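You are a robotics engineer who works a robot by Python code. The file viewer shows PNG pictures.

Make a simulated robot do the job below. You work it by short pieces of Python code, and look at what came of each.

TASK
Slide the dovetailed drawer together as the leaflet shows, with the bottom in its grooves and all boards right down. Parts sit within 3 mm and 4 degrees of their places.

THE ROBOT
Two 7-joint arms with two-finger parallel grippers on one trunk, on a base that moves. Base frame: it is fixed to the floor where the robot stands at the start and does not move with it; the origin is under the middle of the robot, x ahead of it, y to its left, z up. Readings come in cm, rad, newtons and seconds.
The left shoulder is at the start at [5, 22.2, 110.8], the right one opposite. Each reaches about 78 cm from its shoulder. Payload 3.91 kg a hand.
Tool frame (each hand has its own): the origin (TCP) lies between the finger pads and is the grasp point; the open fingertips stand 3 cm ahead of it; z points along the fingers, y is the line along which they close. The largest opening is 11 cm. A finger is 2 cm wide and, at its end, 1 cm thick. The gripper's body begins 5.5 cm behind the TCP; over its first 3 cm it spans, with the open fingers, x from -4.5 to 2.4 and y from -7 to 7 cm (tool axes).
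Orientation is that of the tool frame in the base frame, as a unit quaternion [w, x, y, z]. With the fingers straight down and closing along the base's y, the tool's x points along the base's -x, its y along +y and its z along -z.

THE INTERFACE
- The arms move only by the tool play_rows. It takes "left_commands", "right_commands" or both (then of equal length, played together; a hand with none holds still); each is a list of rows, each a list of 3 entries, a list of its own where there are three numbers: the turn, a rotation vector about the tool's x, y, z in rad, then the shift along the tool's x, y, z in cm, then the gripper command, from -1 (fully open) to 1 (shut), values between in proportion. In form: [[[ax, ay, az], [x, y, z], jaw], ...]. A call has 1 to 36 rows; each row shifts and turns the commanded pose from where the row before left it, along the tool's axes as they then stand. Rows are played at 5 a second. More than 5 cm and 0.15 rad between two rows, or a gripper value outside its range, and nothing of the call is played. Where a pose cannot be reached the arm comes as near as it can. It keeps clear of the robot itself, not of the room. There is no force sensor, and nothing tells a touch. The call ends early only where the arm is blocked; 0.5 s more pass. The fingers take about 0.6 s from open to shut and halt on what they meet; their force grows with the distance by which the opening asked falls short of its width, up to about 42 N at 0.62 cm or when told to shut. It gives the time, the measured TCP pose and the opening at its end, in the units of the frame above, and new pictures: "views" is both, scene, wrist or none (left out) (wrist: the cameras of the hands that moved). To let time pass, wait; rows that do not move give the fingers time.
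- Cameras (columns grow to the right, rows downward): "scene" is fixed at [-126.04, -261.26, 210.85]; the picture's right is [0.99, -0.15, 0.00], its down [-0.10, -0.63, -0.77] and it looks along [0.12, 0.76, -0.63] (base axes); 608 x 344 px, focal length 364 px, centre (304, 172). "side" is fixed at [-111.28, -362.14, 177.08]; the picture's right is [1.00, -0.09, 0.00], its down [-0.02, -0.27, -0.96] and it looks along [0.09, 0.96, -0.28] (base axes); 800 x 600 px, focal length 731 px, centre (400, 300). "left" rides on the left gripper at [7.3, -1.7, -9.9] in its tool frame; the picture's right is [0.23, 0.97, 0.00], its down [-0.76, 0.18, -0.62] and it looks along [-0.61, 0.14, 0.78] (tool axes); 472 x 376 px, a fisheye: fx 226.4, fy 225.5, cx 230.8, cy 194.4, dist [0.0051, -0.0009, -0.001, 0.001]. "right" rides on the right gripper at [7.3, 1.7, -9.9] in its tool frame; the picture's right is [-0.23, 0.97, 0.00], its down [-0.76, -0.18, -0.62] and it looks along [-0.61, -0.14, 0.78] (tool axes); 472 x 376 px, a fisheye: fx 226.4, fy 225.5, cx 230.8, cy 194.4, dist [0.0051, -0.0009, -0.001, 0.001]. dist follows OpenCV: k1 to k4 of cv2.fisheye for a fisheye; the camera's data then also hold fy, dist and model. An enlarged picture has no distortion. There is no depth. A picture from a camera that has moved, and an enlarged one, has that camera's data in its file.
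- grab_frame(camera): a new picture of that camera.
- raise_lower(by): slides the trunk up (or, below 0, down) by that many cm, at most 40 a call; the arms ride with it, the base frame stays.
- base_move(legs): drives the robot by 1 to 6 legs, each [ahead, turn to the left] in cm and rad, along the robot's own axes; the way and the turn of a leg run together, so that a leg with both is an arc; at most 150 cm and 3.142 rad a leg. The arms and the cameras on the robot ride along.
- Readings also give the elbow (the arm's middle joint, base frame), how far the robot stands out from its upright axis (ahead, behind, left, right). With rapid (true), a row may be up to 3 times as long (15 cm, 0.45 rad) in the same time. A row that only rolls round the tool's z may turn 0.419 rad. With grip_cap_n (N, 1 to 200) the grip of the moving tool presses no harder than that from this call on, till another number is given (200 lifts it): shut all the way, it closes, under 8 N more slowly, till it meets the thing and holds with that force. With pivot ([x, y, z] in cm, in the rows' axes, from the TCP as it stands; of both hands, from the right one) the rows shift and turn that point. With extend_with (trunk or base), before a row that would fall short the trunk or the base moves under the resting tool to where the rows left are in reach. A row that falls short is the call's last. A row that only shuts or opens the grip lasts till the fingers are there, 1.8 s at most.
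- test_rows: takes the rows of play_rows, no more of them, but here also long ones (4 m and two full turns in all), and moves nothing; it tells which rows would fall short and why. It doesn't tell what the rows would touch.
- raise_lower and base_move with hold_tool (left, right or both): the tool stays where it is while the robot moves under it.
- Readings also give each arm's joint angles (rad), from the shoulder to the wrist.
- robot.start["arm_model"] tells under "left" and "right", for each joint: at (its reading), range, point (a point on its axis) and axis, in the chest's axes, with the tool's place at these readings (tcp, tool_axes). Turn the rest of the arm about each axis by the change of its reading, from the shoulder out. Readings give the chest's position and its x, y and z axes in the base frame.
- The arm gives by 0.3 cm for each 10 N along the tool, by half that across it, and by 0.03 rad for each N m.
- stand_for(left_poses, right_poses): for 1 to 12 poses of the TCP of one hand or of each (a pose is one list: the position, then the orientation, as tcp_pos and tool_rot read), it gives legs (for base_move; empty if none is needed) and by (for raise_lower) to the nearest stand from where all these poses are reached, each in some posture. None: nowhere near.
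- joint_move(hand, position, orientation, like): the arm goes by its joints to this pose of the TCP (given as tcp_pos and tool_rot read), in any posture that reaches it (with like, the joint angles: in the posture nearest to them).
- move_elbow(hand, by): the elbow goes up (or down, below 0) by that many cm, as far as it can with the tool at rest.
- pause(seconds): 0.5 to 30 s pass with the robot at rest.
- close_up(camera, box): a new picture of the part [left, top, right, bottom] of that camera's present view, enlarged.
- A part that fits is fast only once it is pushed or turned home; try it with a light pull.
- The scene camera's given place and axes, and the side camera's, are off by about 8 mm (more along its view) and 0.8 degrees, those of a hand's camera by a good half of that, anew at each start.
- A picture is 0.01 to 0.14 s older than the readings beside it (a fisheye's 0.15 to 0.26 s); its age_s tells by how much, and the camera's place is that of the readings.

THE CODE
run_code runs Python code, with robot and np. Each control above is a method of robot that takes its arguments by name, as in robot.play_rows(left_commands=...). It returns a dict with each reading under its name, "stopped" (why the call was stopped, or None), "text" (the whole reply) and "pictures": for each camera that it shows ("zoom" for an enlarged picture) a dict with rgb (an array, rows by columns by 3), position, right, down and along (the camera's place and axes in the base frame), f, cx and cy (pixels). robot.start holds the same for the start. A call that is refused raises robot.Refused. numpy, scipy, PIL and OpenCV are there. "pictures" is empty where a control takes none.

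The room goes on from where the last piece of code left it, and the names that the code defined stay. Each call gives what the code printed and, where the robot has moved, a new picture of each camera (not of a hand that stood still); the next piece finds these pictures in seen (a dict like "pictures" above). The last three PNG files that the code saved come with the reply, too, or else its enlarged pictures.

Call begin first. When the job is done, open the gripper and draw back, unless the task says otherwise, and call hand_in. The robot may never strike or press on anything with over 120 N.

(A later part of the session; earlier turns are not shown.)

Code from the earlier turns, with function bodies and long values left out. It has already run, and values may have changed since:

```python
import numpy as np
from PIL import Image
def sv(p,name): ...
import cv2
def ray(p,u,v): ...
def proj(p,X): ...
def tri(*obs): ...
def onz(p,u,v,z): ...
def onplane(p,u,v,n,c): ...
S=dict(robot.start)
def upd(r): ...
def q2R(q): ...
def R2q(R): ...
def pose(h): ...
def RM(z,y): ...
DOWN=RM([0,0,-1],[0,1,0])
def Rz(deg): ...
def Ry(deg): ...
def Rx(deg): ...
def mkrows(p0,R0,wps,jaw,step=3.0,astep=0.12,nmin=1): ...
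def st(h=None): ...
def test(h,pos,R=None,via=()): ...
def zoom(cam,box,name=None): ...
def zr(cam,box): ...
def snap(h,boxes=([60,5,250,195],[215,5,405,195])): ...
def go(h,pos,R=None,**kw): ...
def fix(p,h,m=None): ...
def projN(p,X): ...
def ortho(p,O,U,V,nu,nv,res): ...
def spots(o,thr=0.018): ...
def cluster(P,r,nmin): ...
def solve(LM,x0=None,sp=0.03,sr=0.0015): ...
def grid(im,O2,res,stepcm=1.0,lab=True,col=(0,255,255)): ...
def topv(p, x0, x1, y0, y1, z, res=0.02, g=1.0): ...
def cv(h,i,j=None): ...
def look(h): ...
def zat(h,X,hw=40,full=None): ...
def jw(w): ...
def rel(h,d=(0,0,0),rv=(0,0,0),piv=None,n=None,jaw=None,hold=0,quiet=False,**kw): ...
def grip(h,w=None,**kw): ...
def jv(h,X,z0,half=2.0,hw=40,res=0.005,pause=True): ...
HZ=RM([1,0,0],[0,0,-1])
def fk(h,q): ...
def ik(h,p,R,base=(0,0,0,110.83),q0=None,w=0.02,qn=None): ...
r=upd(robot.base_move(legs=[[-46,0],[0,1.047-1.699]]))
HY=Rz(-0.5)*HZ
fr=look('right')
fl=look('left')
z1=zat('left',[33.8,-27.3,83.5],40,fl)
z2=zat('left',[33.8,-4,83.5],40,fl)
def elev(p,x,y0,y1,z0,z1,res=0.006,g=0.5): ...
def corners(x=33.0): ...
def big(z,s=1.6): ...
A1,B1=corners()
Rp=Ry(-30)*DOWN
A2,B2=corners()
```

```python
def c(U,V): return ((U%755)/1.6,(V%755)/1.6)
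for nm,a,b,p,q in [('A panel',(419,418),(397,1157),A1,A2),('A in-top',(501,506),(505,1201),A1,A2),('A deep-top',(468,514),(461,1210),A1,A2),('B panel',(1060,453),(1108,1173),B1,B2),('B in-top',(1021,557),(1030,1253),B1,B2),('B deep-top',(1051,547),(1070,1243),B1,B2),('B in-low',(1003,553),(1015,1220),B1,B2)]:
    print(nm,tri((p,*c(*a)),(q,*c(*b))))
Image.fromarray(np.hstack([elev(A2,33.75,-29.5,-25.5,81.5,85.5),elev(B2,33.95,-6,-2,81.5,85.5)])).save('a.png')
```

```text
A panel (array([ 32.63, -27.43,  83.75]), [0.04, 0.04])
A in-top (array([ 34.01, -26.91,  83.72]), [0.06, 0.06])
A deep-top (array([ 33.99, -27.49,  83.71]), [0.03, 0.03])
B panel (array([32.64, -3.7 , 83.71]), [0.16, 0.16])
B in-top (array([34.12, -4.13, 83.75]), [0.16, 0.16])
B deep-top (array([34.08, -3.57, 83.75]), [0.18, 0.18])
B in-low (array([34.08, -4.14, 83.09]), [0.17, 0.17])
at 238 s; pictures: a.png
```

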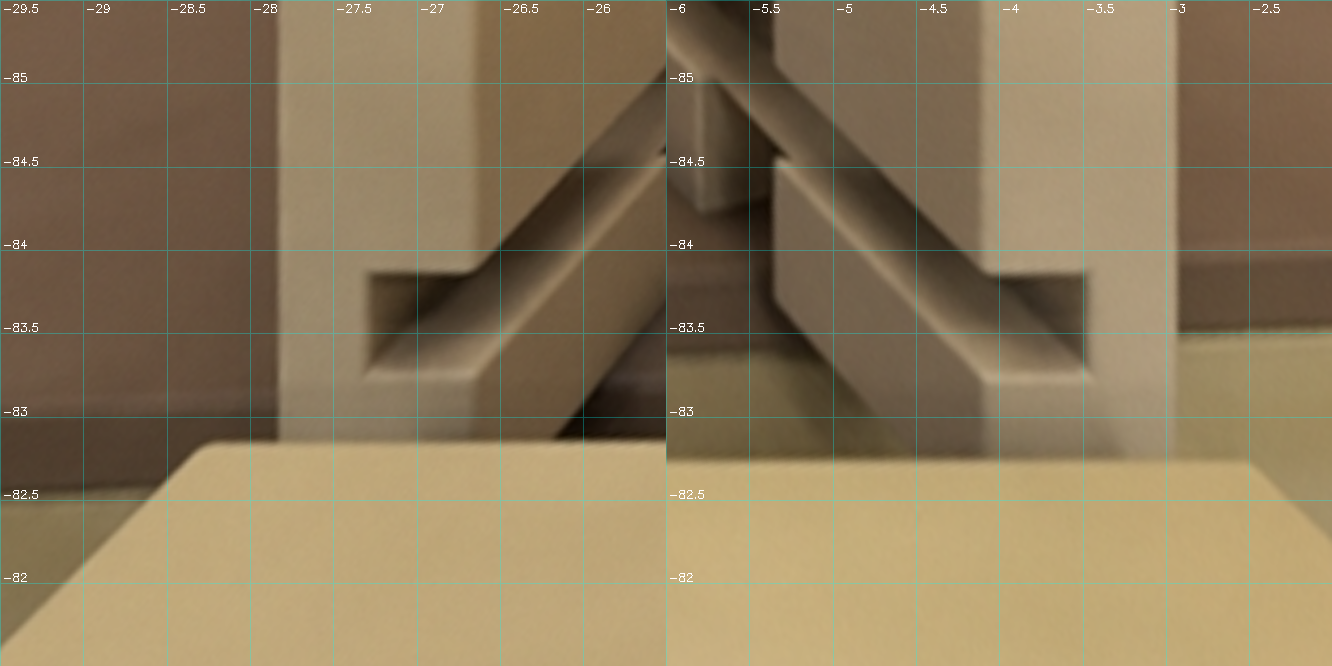

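```python
rel('left',[1.1,0.025,-0.07],rv=[0.0034,0,-0.003],piv=[32.6,-15.6,83.5],n=4)
A2,B2=corners()
go('right',[35,-17.5,95],DOWN,via=[([31,-17.5,96],Rp)],step=2.5)
A1,B1=corners()
def crop(z,X,hw=75,s=5):
    u,v=projN(z,np.array(X,float));u0,v0=int(u-hw),int(v-hw)
    M=np.float32([[s,0,-s*u0],[0,s,-s*v0]])
    q=dict(z);q['rgb']=cv2.warpAffine(np.ascontiguousarray(z['rgb']),M,(2*hw*s,2*hw*s),flags=cv2.INTER_CUBIC)
    q['f']=z['f']*s;q['cx']=(z['cx']-u0)*s;q['cy']=(z['cy']-v0)*s;return q
a1,a2=[crop(z,[33.9,-27.2,83.6],75,5) for z in (A1,A2)];b1,b2=[crop(z,[34,-3.9,83.6],75,5) for z in (B1,B2)]
Image.fromarray(np.vstack([np.hstack([a1['rgb'],b1['rgb']]),np.hstack([a2['rgb'],b2['rgb']])])).save('a.png')
```

```text
left [ 16.13 -15.58  83.35] z [ 1.    -0.008 -0.002] y [-0.002 -0.002 -1.   ] w 0.45 q [ 1.01  0.84 -1.9   1.9  -1.78 -0.58 -1.97] elb [-26.93, -10.88, 98.9]
cam [ 17.67 -15.62  95.52]
right [ 35.04 -17.37  94.96] z [ 0.002  0.008 -1.   ] y [0.006 1.    0.008] w 0.22 q [ 2.02  0.51 -2.11  1.61 -1.18  1.27 -1.14] elb [44.96, -43.59, 121.32]
cam [ 27.86 -15.78 105.12]
at 242 s; pictures: scene, right, left, side, a.png
```

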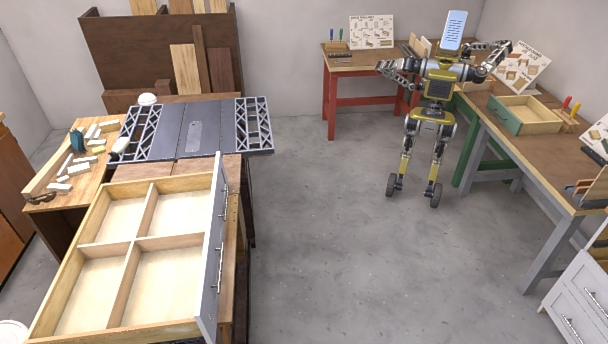

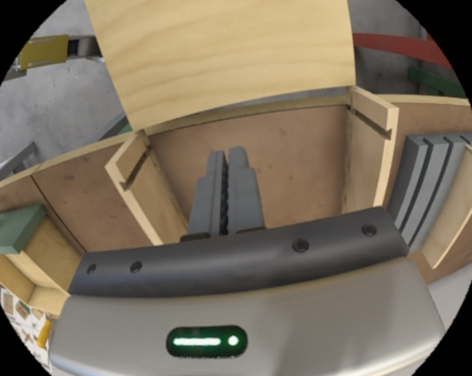

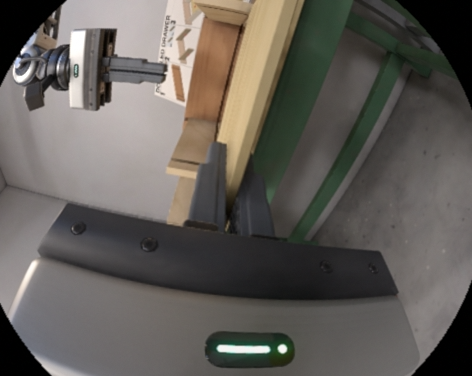

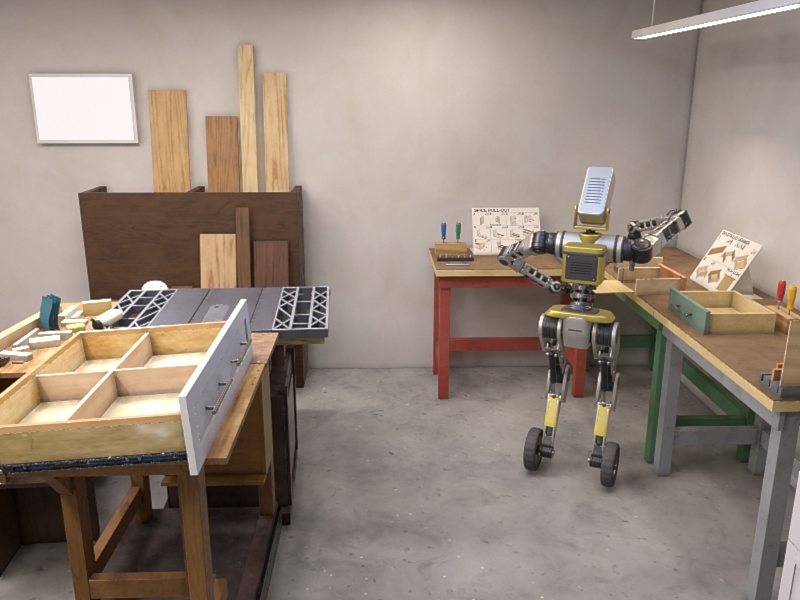

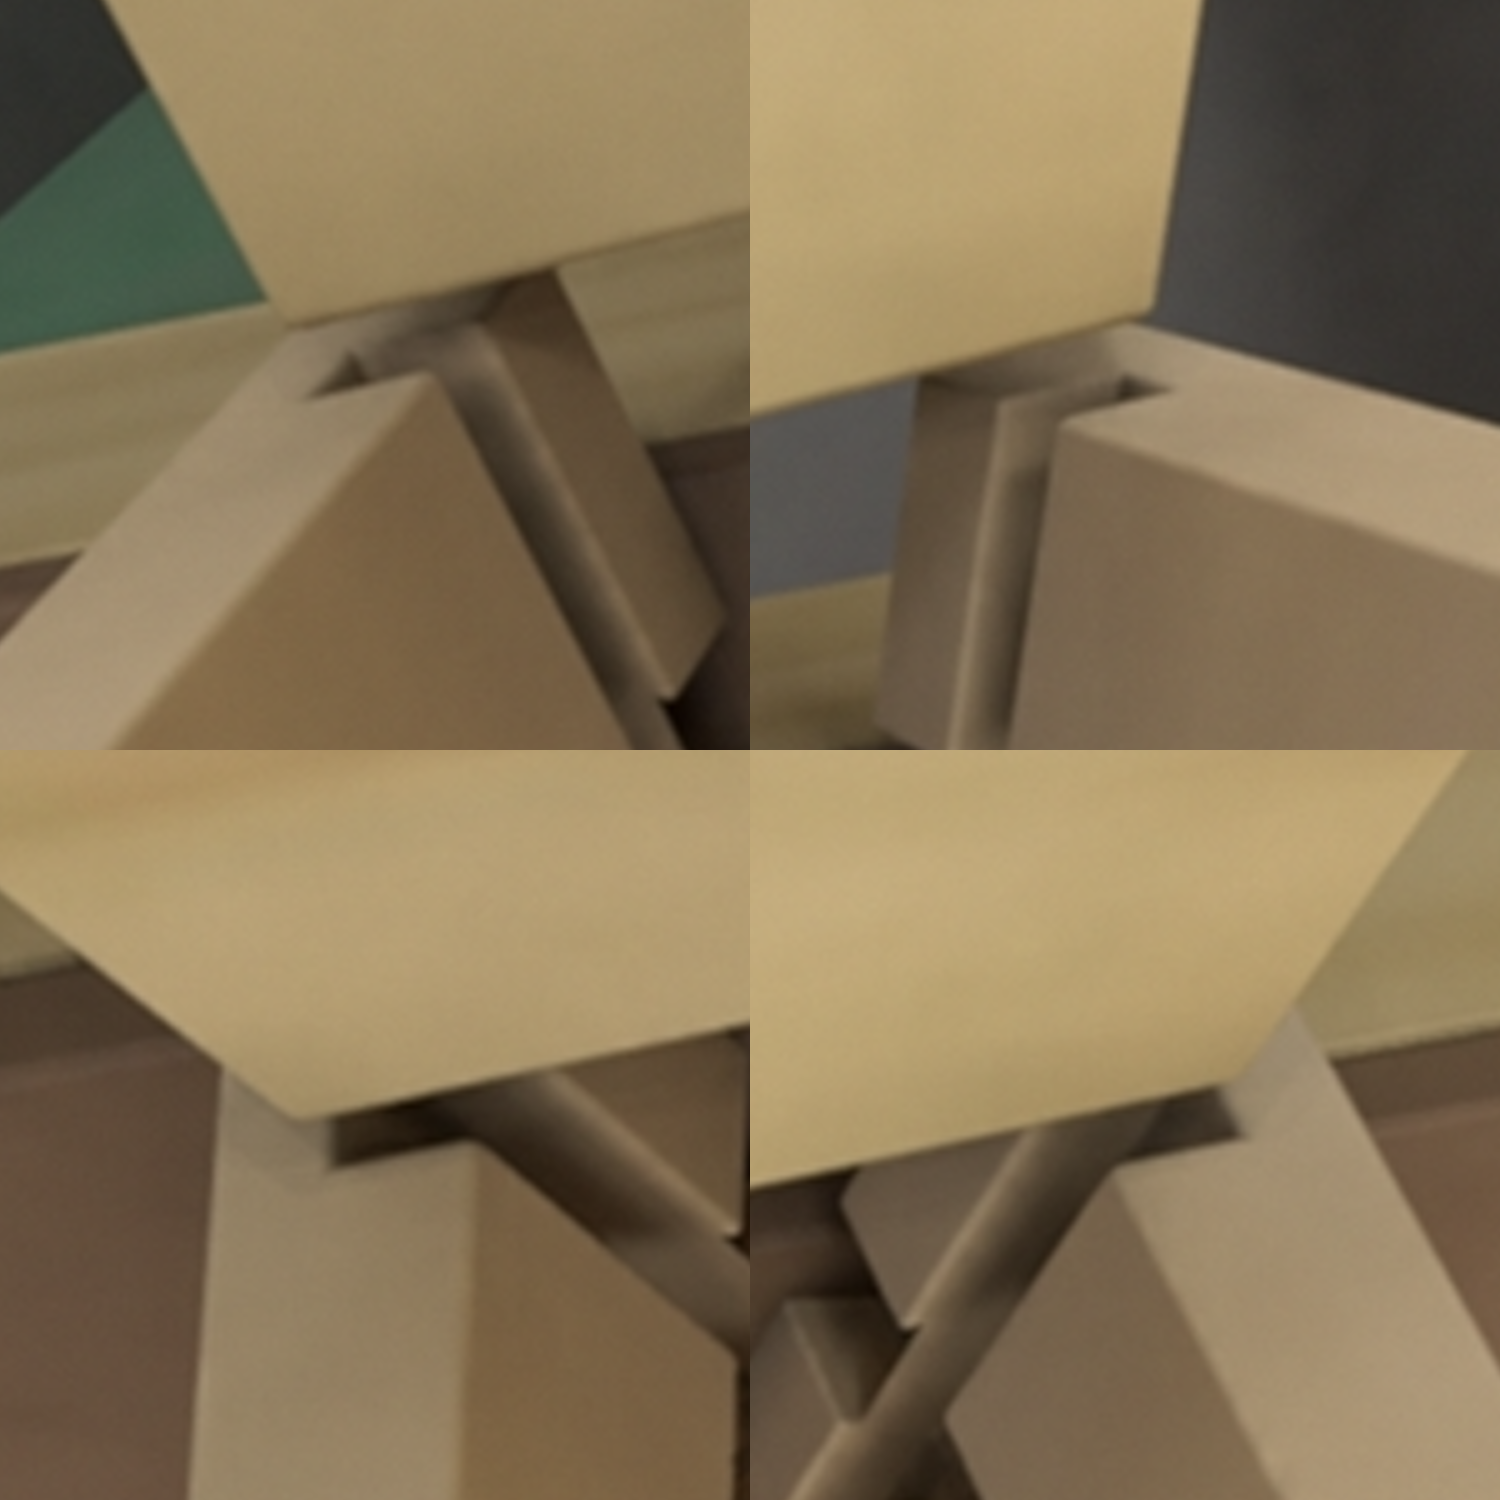

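```python
def c(U,V): return (U%750,V%750)
def T3(a,b,p,q):
    A=np.zeros((3,3));bb=np.zeros(3)
    for cam,uv in ((p,a),(q,b)):
        o,d=ray(cam,*c(*uv));M=np.eye(3)-np.outer(d,d);A+=M;bb+=M@o
    return np.linalg.solve(A,bb)
print('A panel-deep',T3((286,328),(297,1122),a1,a2)-T3((300,403),(331,1171),a1,a2),'panel-inner',T3((286,328),(297,1122),a1,a2)-T3((428,373),(476,1141),a1,a2))
print('B panel-deep',T3((1153,311),(1236,1081),b1,b2)-T3((1178,391),(1250,1138),b1,b2),'panel-inner',T3((1153,311),(1236,1081),b1,b2)-T3((1063,421),(1113,1167),b1,b2))
```

```text
A panel-deep [-0.3278  0.0865 -0.0321] panel-inner [-0.3389 -0.5523 -0.0337]
B panel-deep [-0.4173 -0.2059 -0.0508] panel-inner [-0.4342  0.4045 -0.0348]
at 242 s; pictures: none, as the robot has not moved
```

```python
rel('left',[0.15,0.05,-0.03],n=2)
F0=look('right'); A0,B0=corners()
rel('left',[0.85,-0.007,0],n=6)
A1,B1=corners()
Image.fromarray(np.vstack([np.hstack([A0['rgb'],B0['rgb']]),np.hstack([A1['rgb'],B1['rgb']])])).save('a.png')
```

```text
left [ 16.31 -15.51  83.37] z [ 1.    -0.01  -0.002] y [-0.002  0.    -1.   ] w 0.45 q [ 1.01  0.84 -1.9   1.89 -1.78 -0.57 -1.96] elb [-26.21, -10.88, 99.06]
cam [ 27.84 -15.77 105.13]
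left [ 17.1  -15.49  83.34] z [ 1.    -0.009 -0.005] y [-0.005 -0.001 -1.   ] w 0.45 q [ 1.01  0.82 -1.88  1.88 -1.76 -0.56 -1.98] elb [-25.94, -10.73, 98.56]
cam [ 27.85 -15.77 105.12]
at 245 s; pictures: scene, left, side, a.png
```

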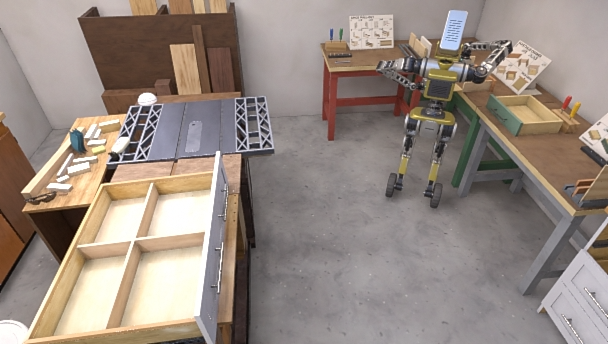

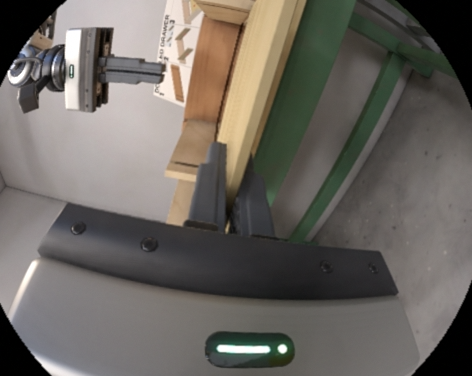

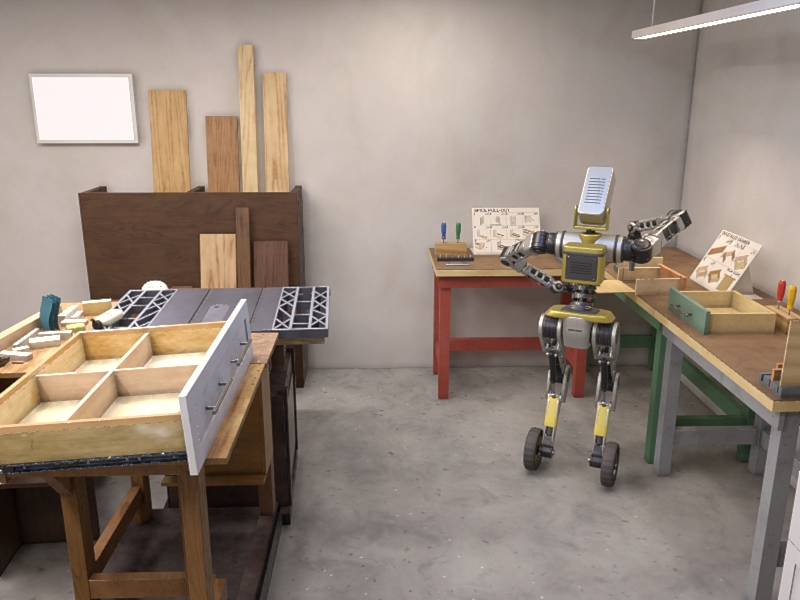

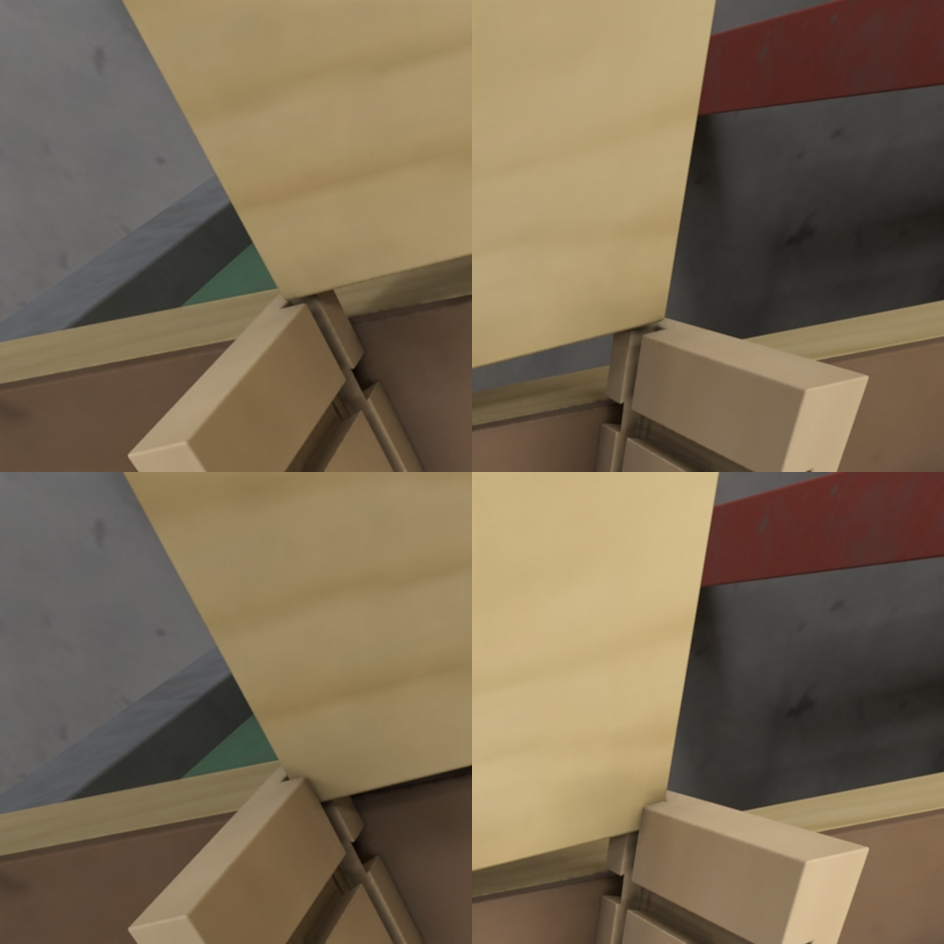

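```python
def dimg(a,b):
    d=np.abs(a['rgb'].astype(float)/a['rgb'].mean()-b['rgb'].astype(float)/b['rgb'].mean()).mean(2)
    return np.repeat(np.clip(d*400,0,255).astype(np.uint8)[...,None],3,2)
def fixed():
    upd(robot.pause(seconds=0.5))
    return zoom('right',[85,110,185,210]),zoom('right',[320,65,420,165])
P0=fixed()
rel('left',[3.0,-0.025,0],n=12)
P1=fixed()
Image.fromarray(np.vstack([np.hstack([P1[0]['rgb'],P1[1]['rgb']]),np.hstack([dimg(P0[0],P1[0]),dimg(P0[1],P1[1])])])).save('a.png')
```

```text
left [ 20.03 -15.53  83.27] z [ 1.    -0.009 -0.005] y [-0.005 -0.001 -1.   ] w 0.45 q [ 1.    0.73 -1.84  1.82 -1.7  -0.53 -2.02] elb [-23.25, -10.4, 97.82]
at 249 s; pictures: scene, left, side, a.png
```

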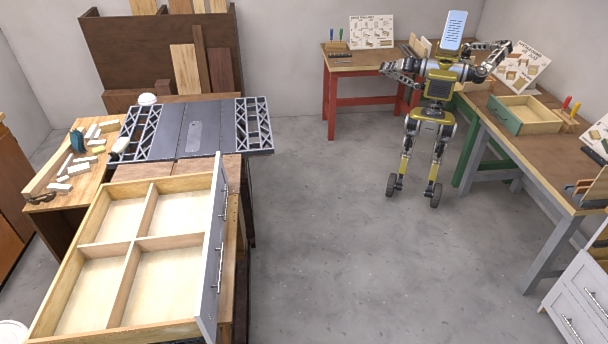

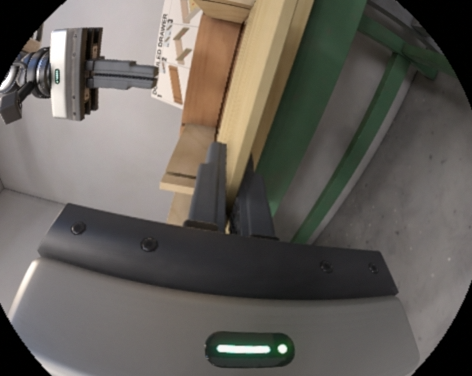

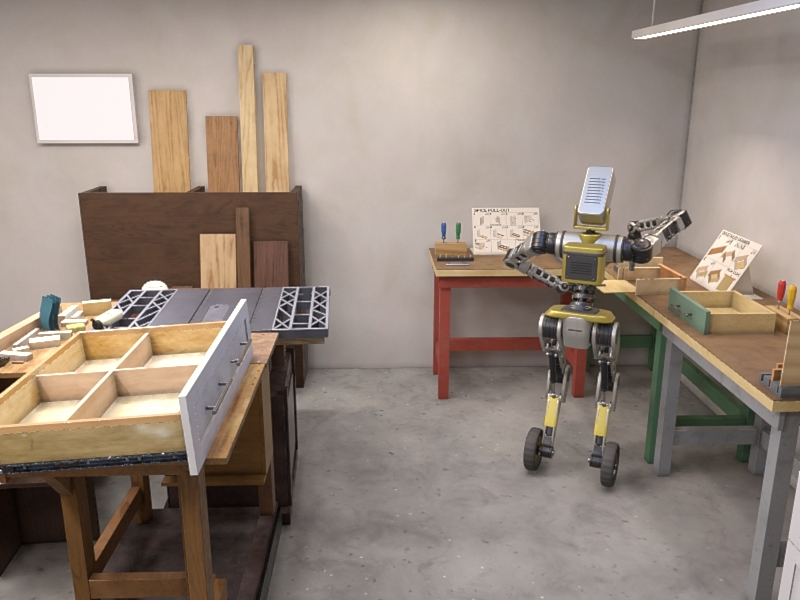

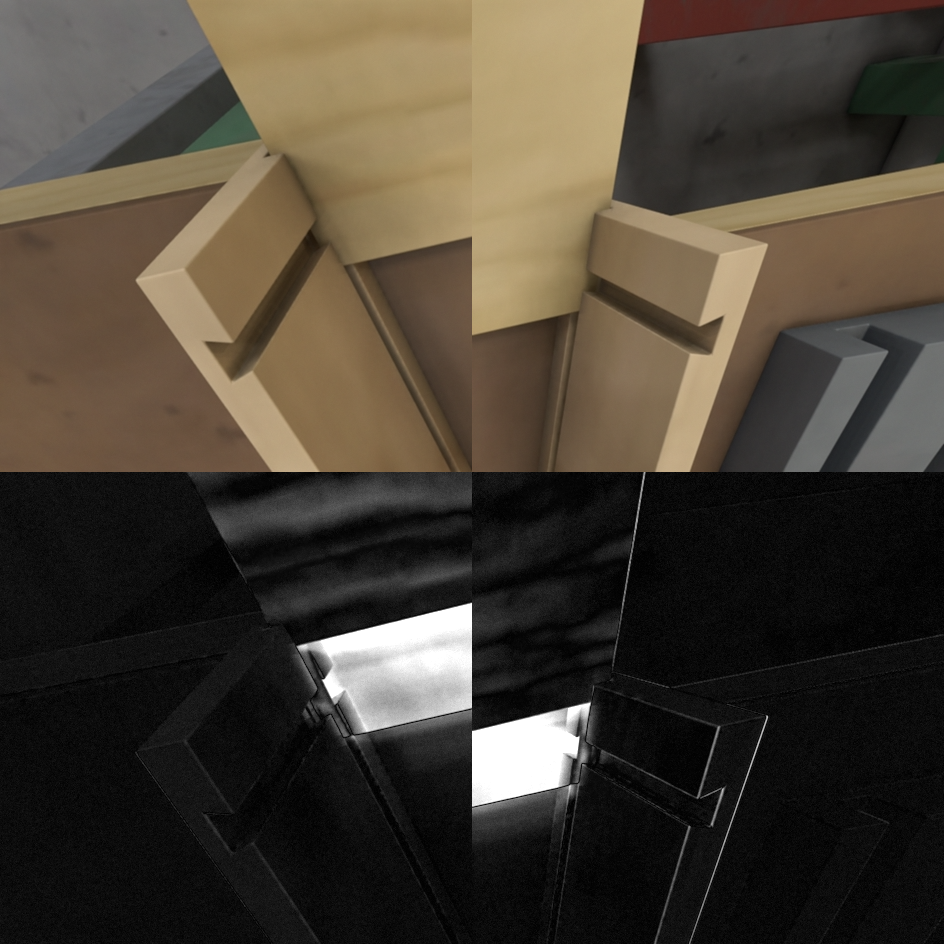

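```python
rel('left',[4.0,-0.035,0.02],n=12)
P2=fixed()
rel('left',[3.8,-0.035,0.02],n=12)
P3=fixed()
Image.fromarray(np.vstack([np.hstack([dimg(P1[0],P2[0]),dimg(P1[1],P2[1]),P2[0]['rgb']]),np.hstack([dimg(P2[0],P3[0]),dimg(P2[1],P3[1]),P3[1]['rgb']])])).save('a.png')
```

```text
left [ 24.16 -15.54  83.38] z [ 1.    -0.009 -0.005] y [-0.005 -0.001 -1.   ] w 0.45 q [ 0.99  0.61 -1.79  1.73 -1.63 -0.48 -2.06] elb [-20.13, -10.63, 96.27]
left [ 27.9  -15.68  83.31] z [ 1.    -0.01  -0.006] y [-0.006  0.    -1.   ] w 0.45 q [ 1.    0.49 -1.77  1.62 -1.58 -0.46 -2.08] elb [-16.6, -10.5, 95.68]
at 255 s; pictures: scene, left, side, a.png
```

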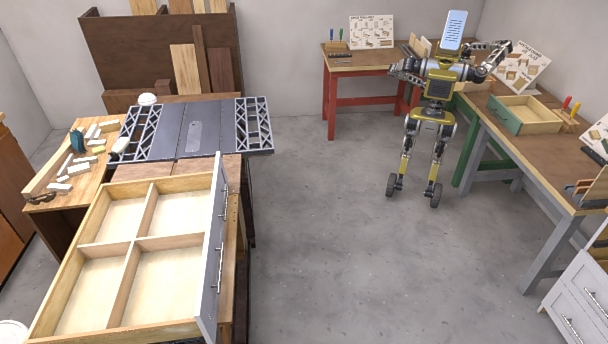

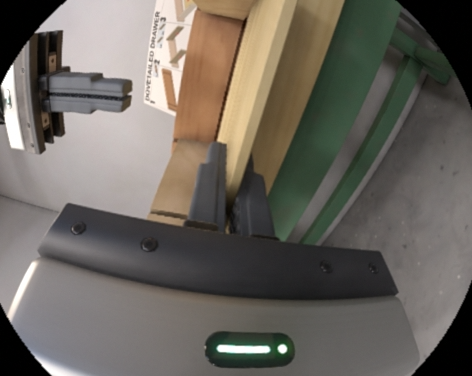

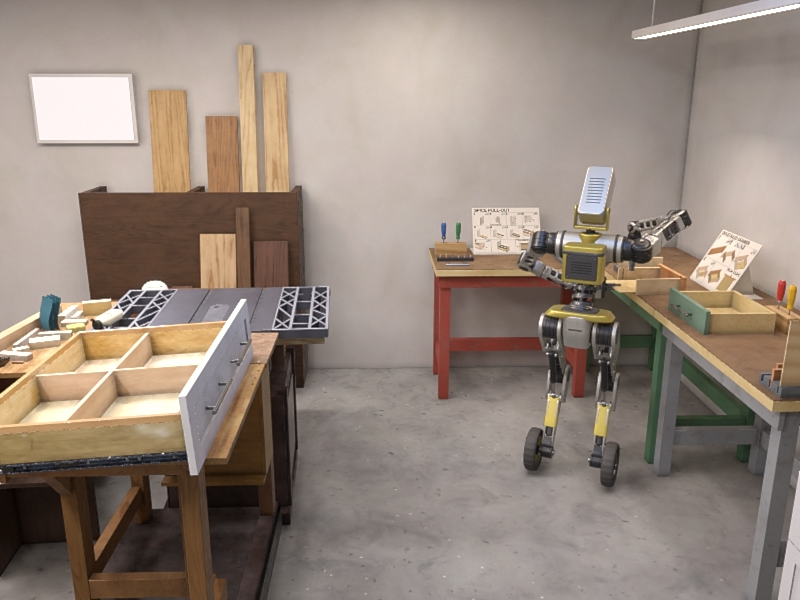

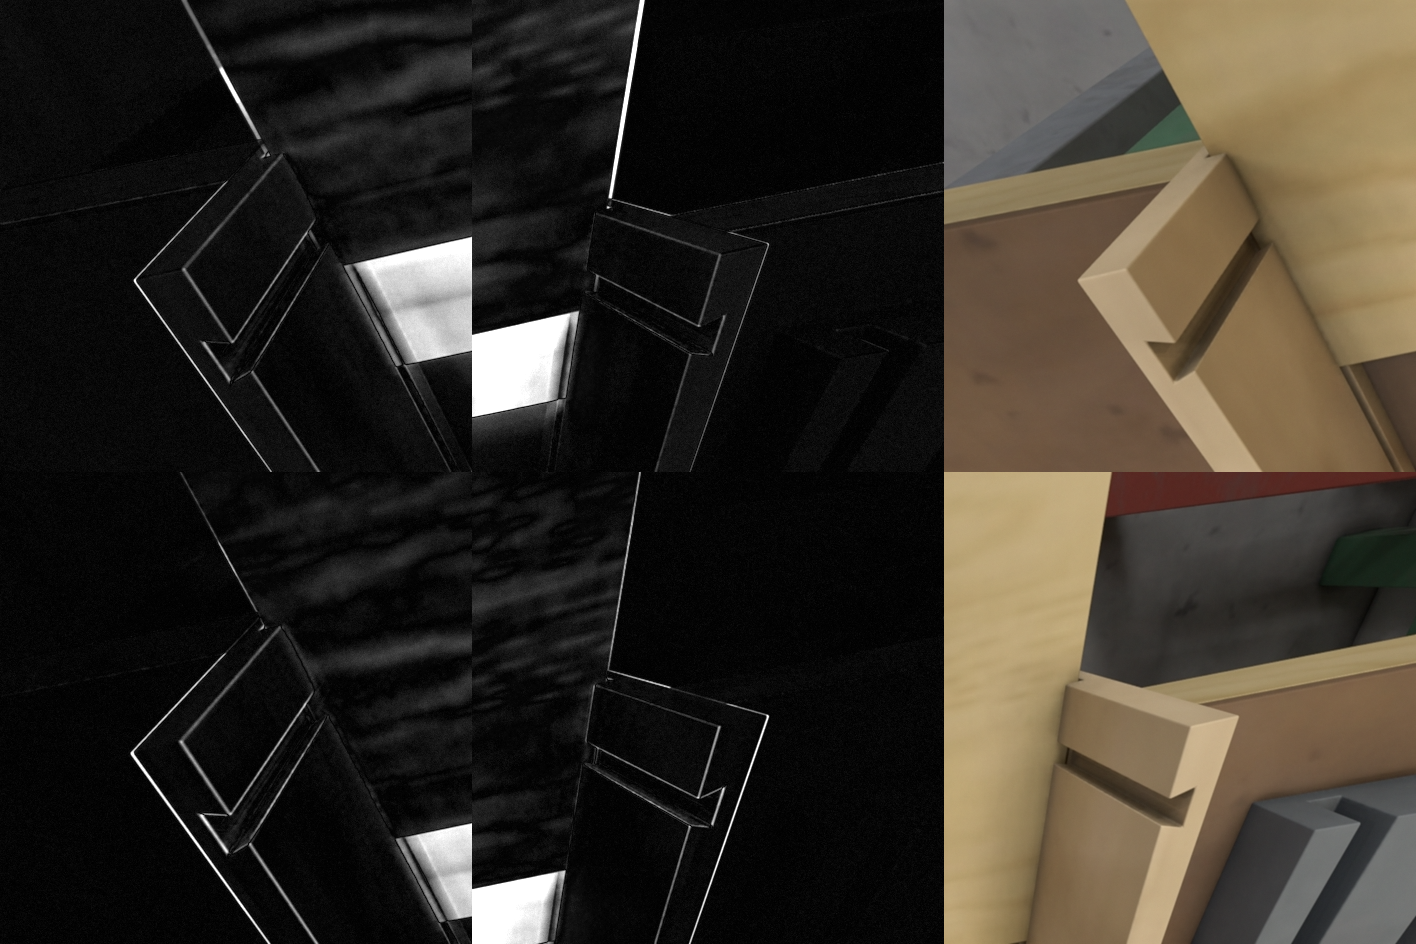

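```python
rel('left',[3.5,0.01,0.02],rv=[0,-0.003,0],n=12)
P4=fixed()
grip('left',1.2); grip('left',2.5)
rel('left',[-9,0.08,0],n=8)
P5=fixed()
Image.fromarray(np.vstack([np.hstack([dimg(P3[0],P4[0]),dimg(P3[1],P4[1]),P5[0]['rgb']]),np.hstack([dimg(P4[0],P5[0]),dimg(P4[1],P5[1]),P5[1]['rgb']])])).save('a.png')
f=look('right'); Image.fromarray(topv(f,26,52,-33,1,83.65,0.035)).save('b.png')
```

```text
left [ 31.26 -15.55  83.35] z [ 1.    -0.009 -0.005] y [-0.005 -0.001 -1.   ] w 0.45 q [ 1.    0.39 -1.75  1.51 -1.58 -0.44 -2.06] elb [-13.47, -11.11, 95.26]
left [ 31.29 -15.55  83.37] z [ 1.    -0.008  0.004] y [ 0.004 -0.    -1.   ] w 1.17 q [ 1.    0.38 -1.75  1.5  -1.59 -0.45 -2.05] elb [-13.65, -11.15, 95.24]
left [ 31.28 -15.55  83.37] z [ 1.    -0.008  0.004] y [ 0.004 -0.    -1.   ] w 2.46 q [ 1.    0.38 -1.75  1.5  -1.59 -0.45 -2.05] elb [-13.65, -11.15, 95.24]
left [ 22.3  -15.59  83.36] z [ 1.    -0.008  0.004] y [ 0.004 -0.    -1.   ] w 2.46 q [ 1.    0.66 -1.83  1.76 -1.66 -0.52 -2.04] elb [-21.68, -10.55, 96.83]
at 263 s; pictures: scene, left, side, a.png, b.png
```

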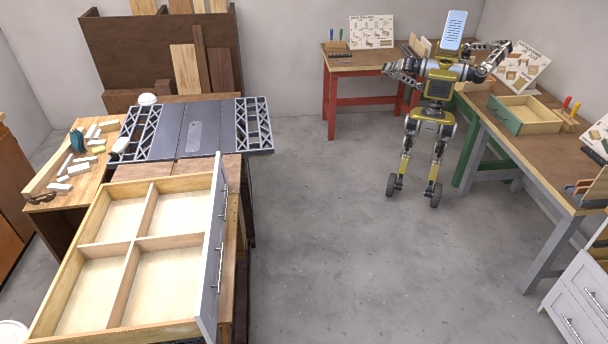

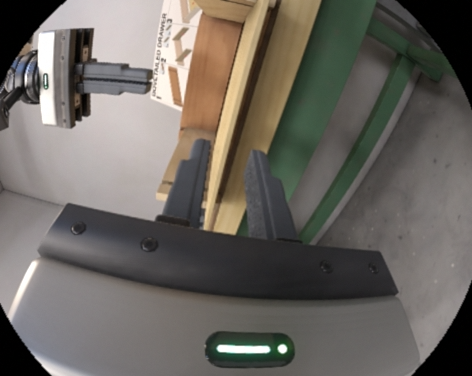

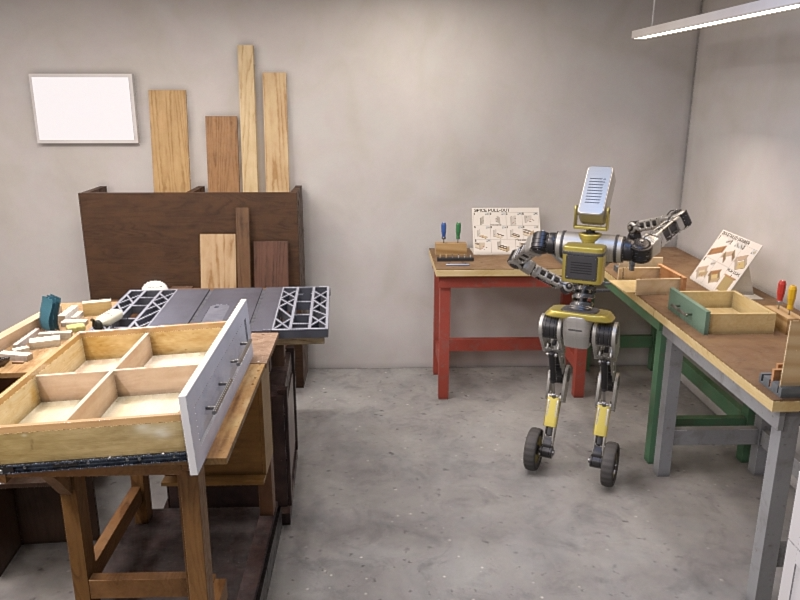

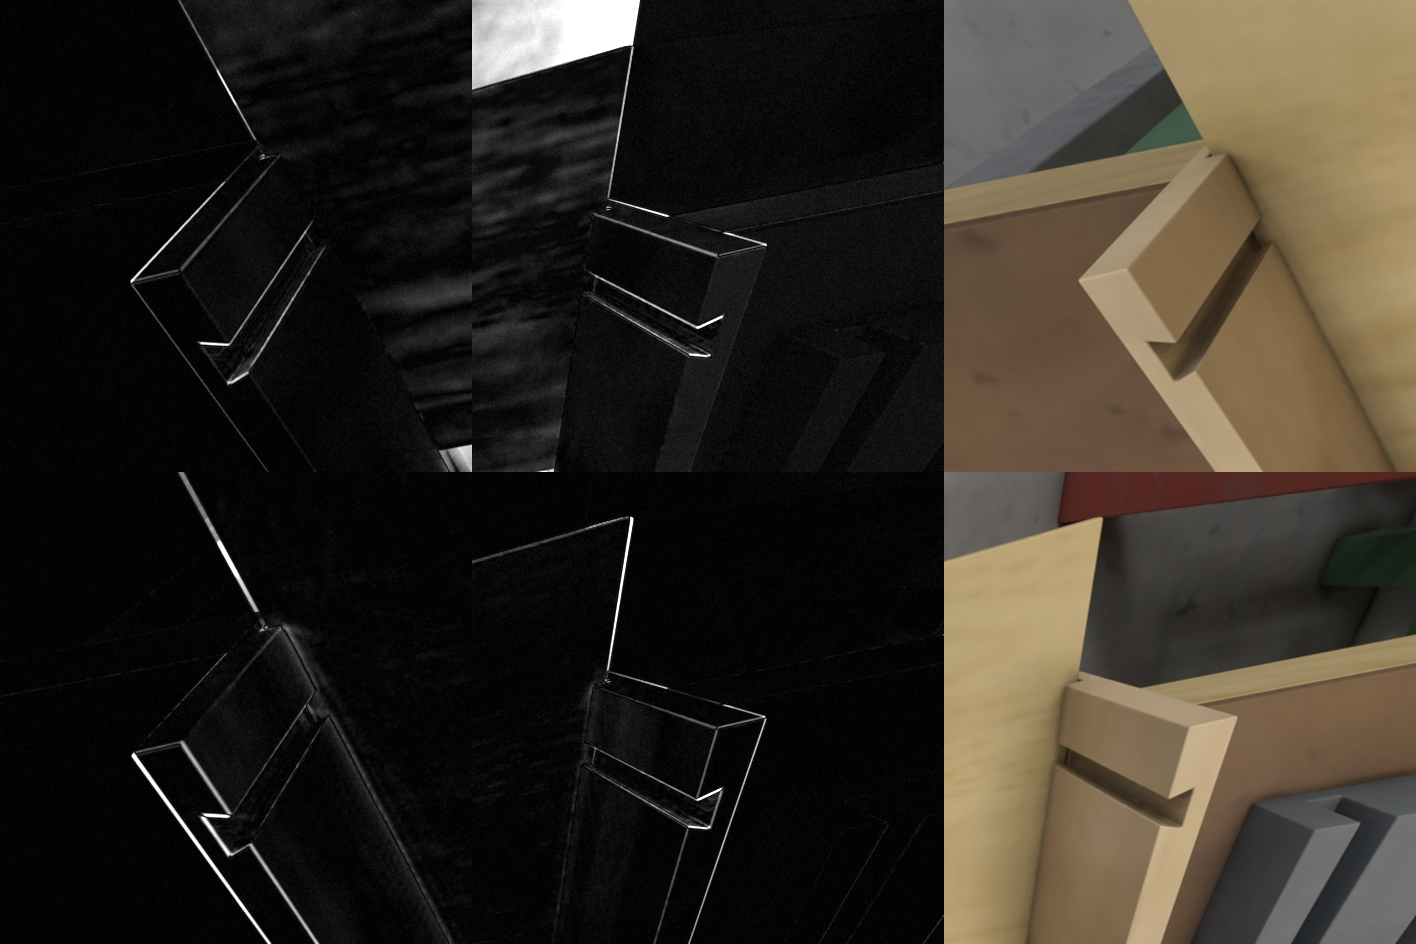

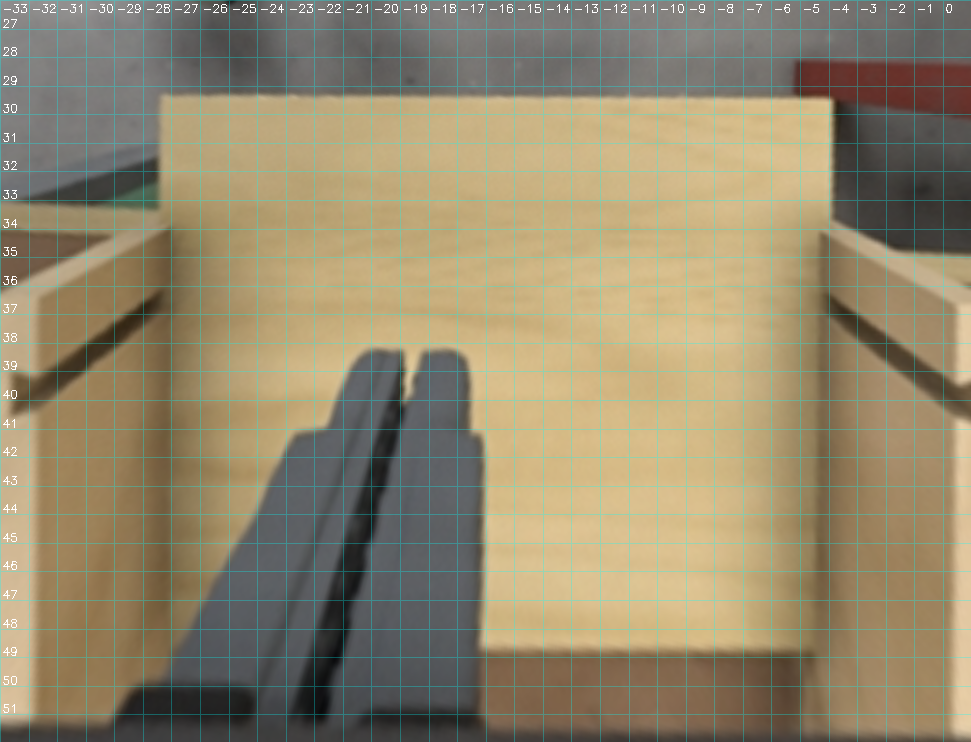

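```python
go('right',[44,-17.5,103],DOWN,via=[([36,-17.5,102],DOWN)])
HP=Rz(-0.35)*RM([1,0,0],[0,-1,0])
test('left',[34,-15.65,83.65],HP,via=[([22,-15.6,83.65],Rx(-45)*HY),([22,-15.6,83.65],HP)])
go('left',[22,-15.6,83.65],HP,via=[([22,-15.6,83.65],Rx(-45)*HY)],astep=0.1)
grip('left',9)
go('left',[25.3,-15.6,83.65],HP,step=1)
upd(robot.pause(seconds=0.5)); f=look('right'); fl=look('left')
Image.fromarray(topv(f,28,60,-33,1,83.6,0.035)).save('a.png')
sv(zoom('side',[590,260,650,305]),'b.png')
```

```text
right [ 43.81 -17.61 102.87] z [-0.002 -0.01  -1.   ] y [-0.002  1.    -0.01 ] w 0.22 q [ 2.09  0.58 -2.06  1.35 -1.11  1.51 -1.46] elb [45.65, -46.2, 122.74]
every row is in reach
left [ 22.03 -15.54  83.71] z [ 1.    -0.011 -0.003] y [-0.011 -1.    -0.003] w 2.46 q [ 1.05  0.66 -1.88  1.78 -1.62 -0.54 -0.49] elb [-21.47, -10.25, 98.1]
left [ 22.04 -15.52  83.71] z [ 1.    -0.011 -0.006] y [-0.011 -1.    -0.003] w 8.99 q [ 1.05  0.67 -1.88  1.78 -1.62 -0.54 -0.49] elb [-21.47, -10.25, 98.1]
left [ 25.24 -15.59  83.57] z [ 1.    -0.006  0.006] y [-0.006 -1.    -0.003] w 8.99 q [ 1.03  0.57 -1.84  1.7  -1.57 -0.52 -0.52] elb [-18.57, -9.92, 96.83]
at 271 s; pictures: scene, right, left, side, a.png, b.png
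```

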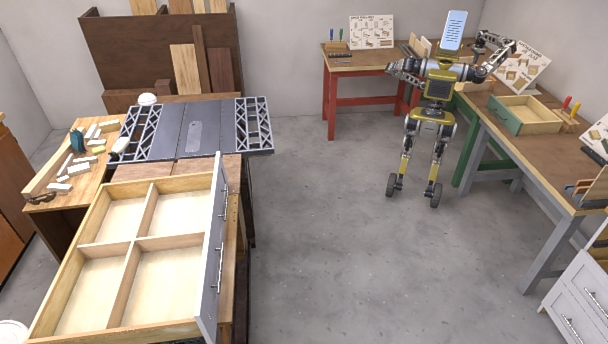

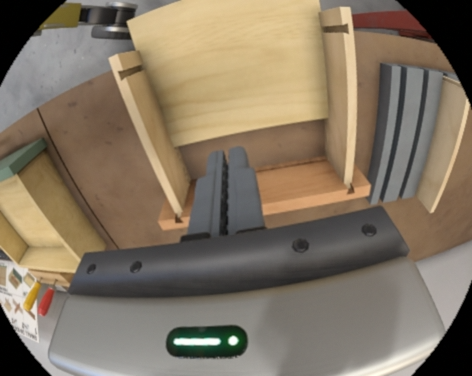

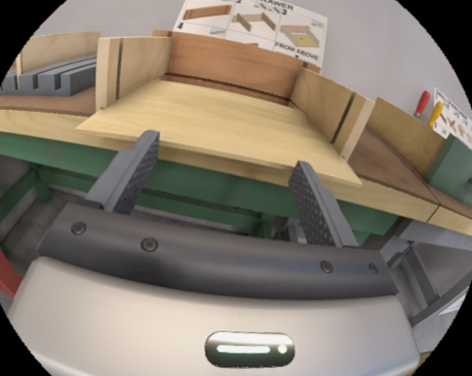

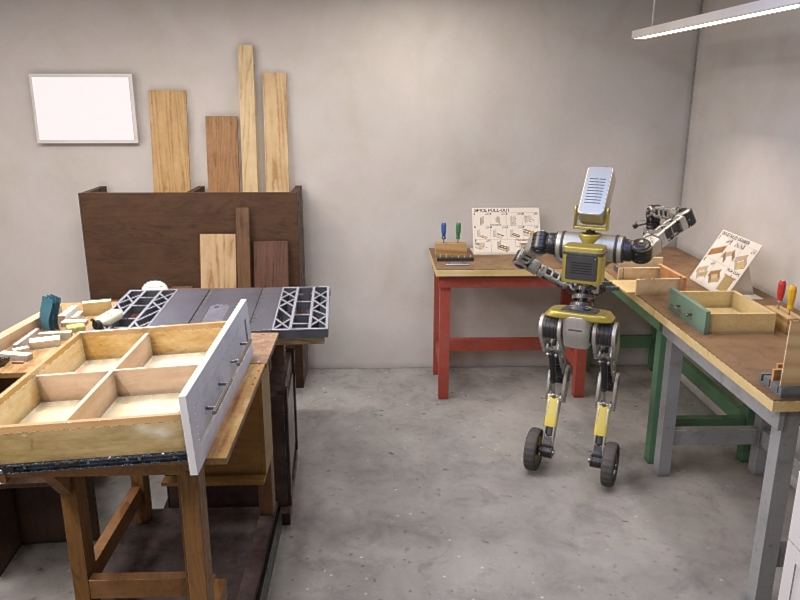

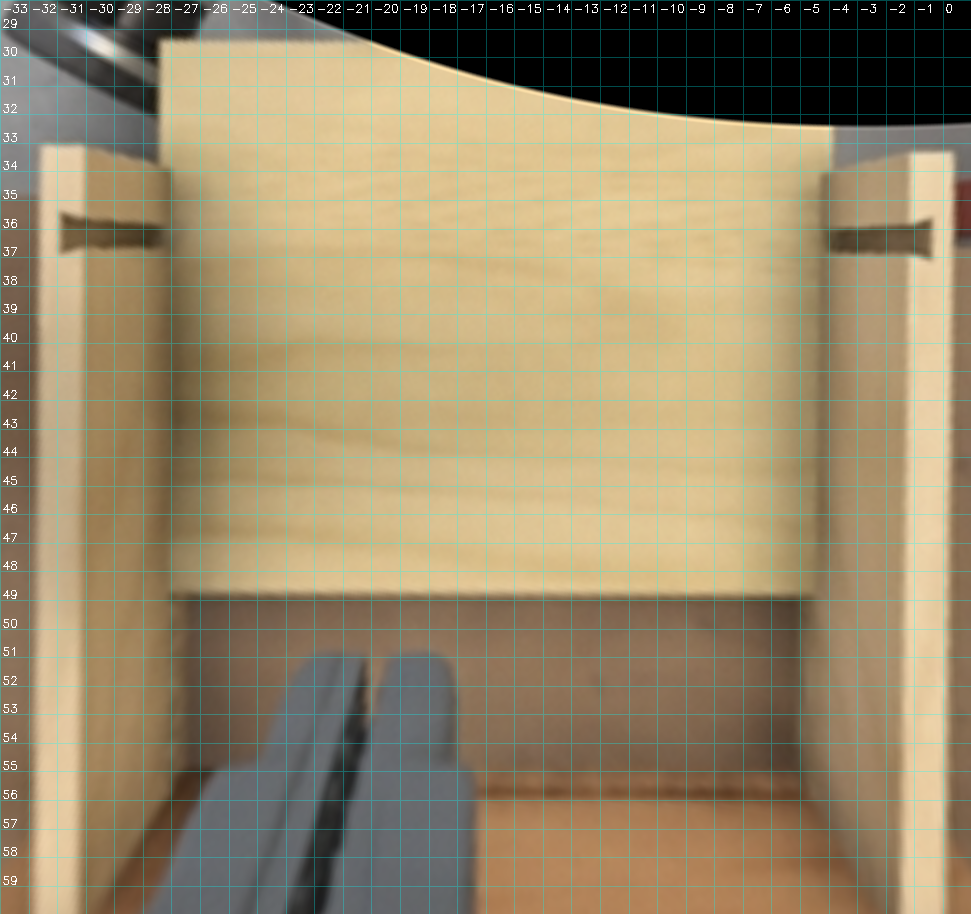

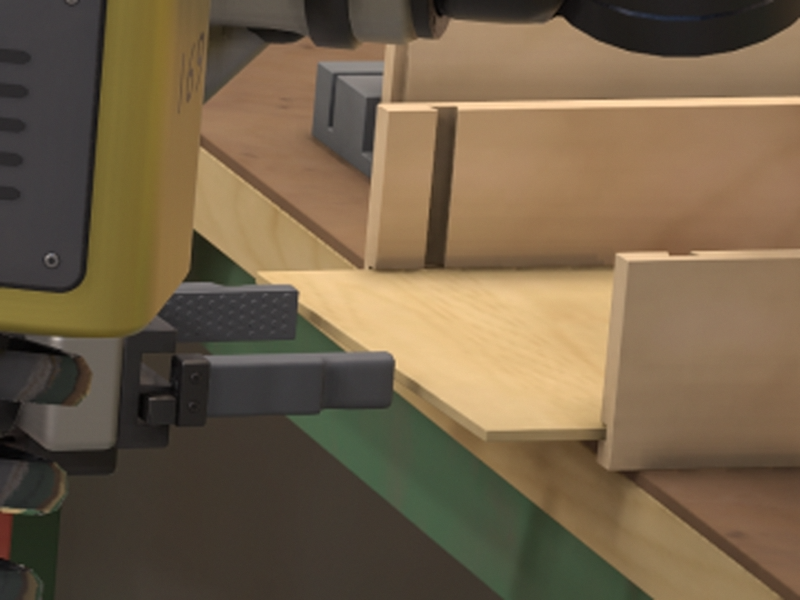

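```python
def fixed():
    upd(robot.pause(seconds=0.5))
    return [zoom('right',b) for b in ([100,35,180,115],[295,0,375,80],[140,160,220,240],[300,135,380,215])]
def show(P,Q,name='a.png'):
    Image.fromarray(np.vstack([np.hstack([q['rgb'] for q in Q]),np.hstack([dimg(p,q) for p,q in zip(P,Q)])])).save(name)
P0=fixed()
rel('left',[4.0,-0.025,0.05],n=12)
rel('left',[3.5,-0.025,0],n=12)
P1=fixed(); show(P0,P1)
f=look('right'); Image.fromarray(topv(f,32,60,-33,1,83.6,0.035)).save('b.png')
```

```text
left [ 29.38 -15.59  83.7 ] z [ 1.    -0.004  0.003] y [-0.004 -1.    -0.001] w 8.99 q [ 1.05  0.44 -1.83  1.58 -1.52 -0.51 -0.52] elb [-15.25, -10.44, 96.37]
left [ 32.77 -15.76  83.78] z [ 1.    -0.004  0.003] y [-0.004 -1.    -0.001] w 8.99 q [ 1.05  0.34 -1.8   1.47 -1.52 -0.48 -0.49] elb [-11.89, -11.01, 96.11]
at 278 s; pictures: scene, left, side, a.png, b.png
```

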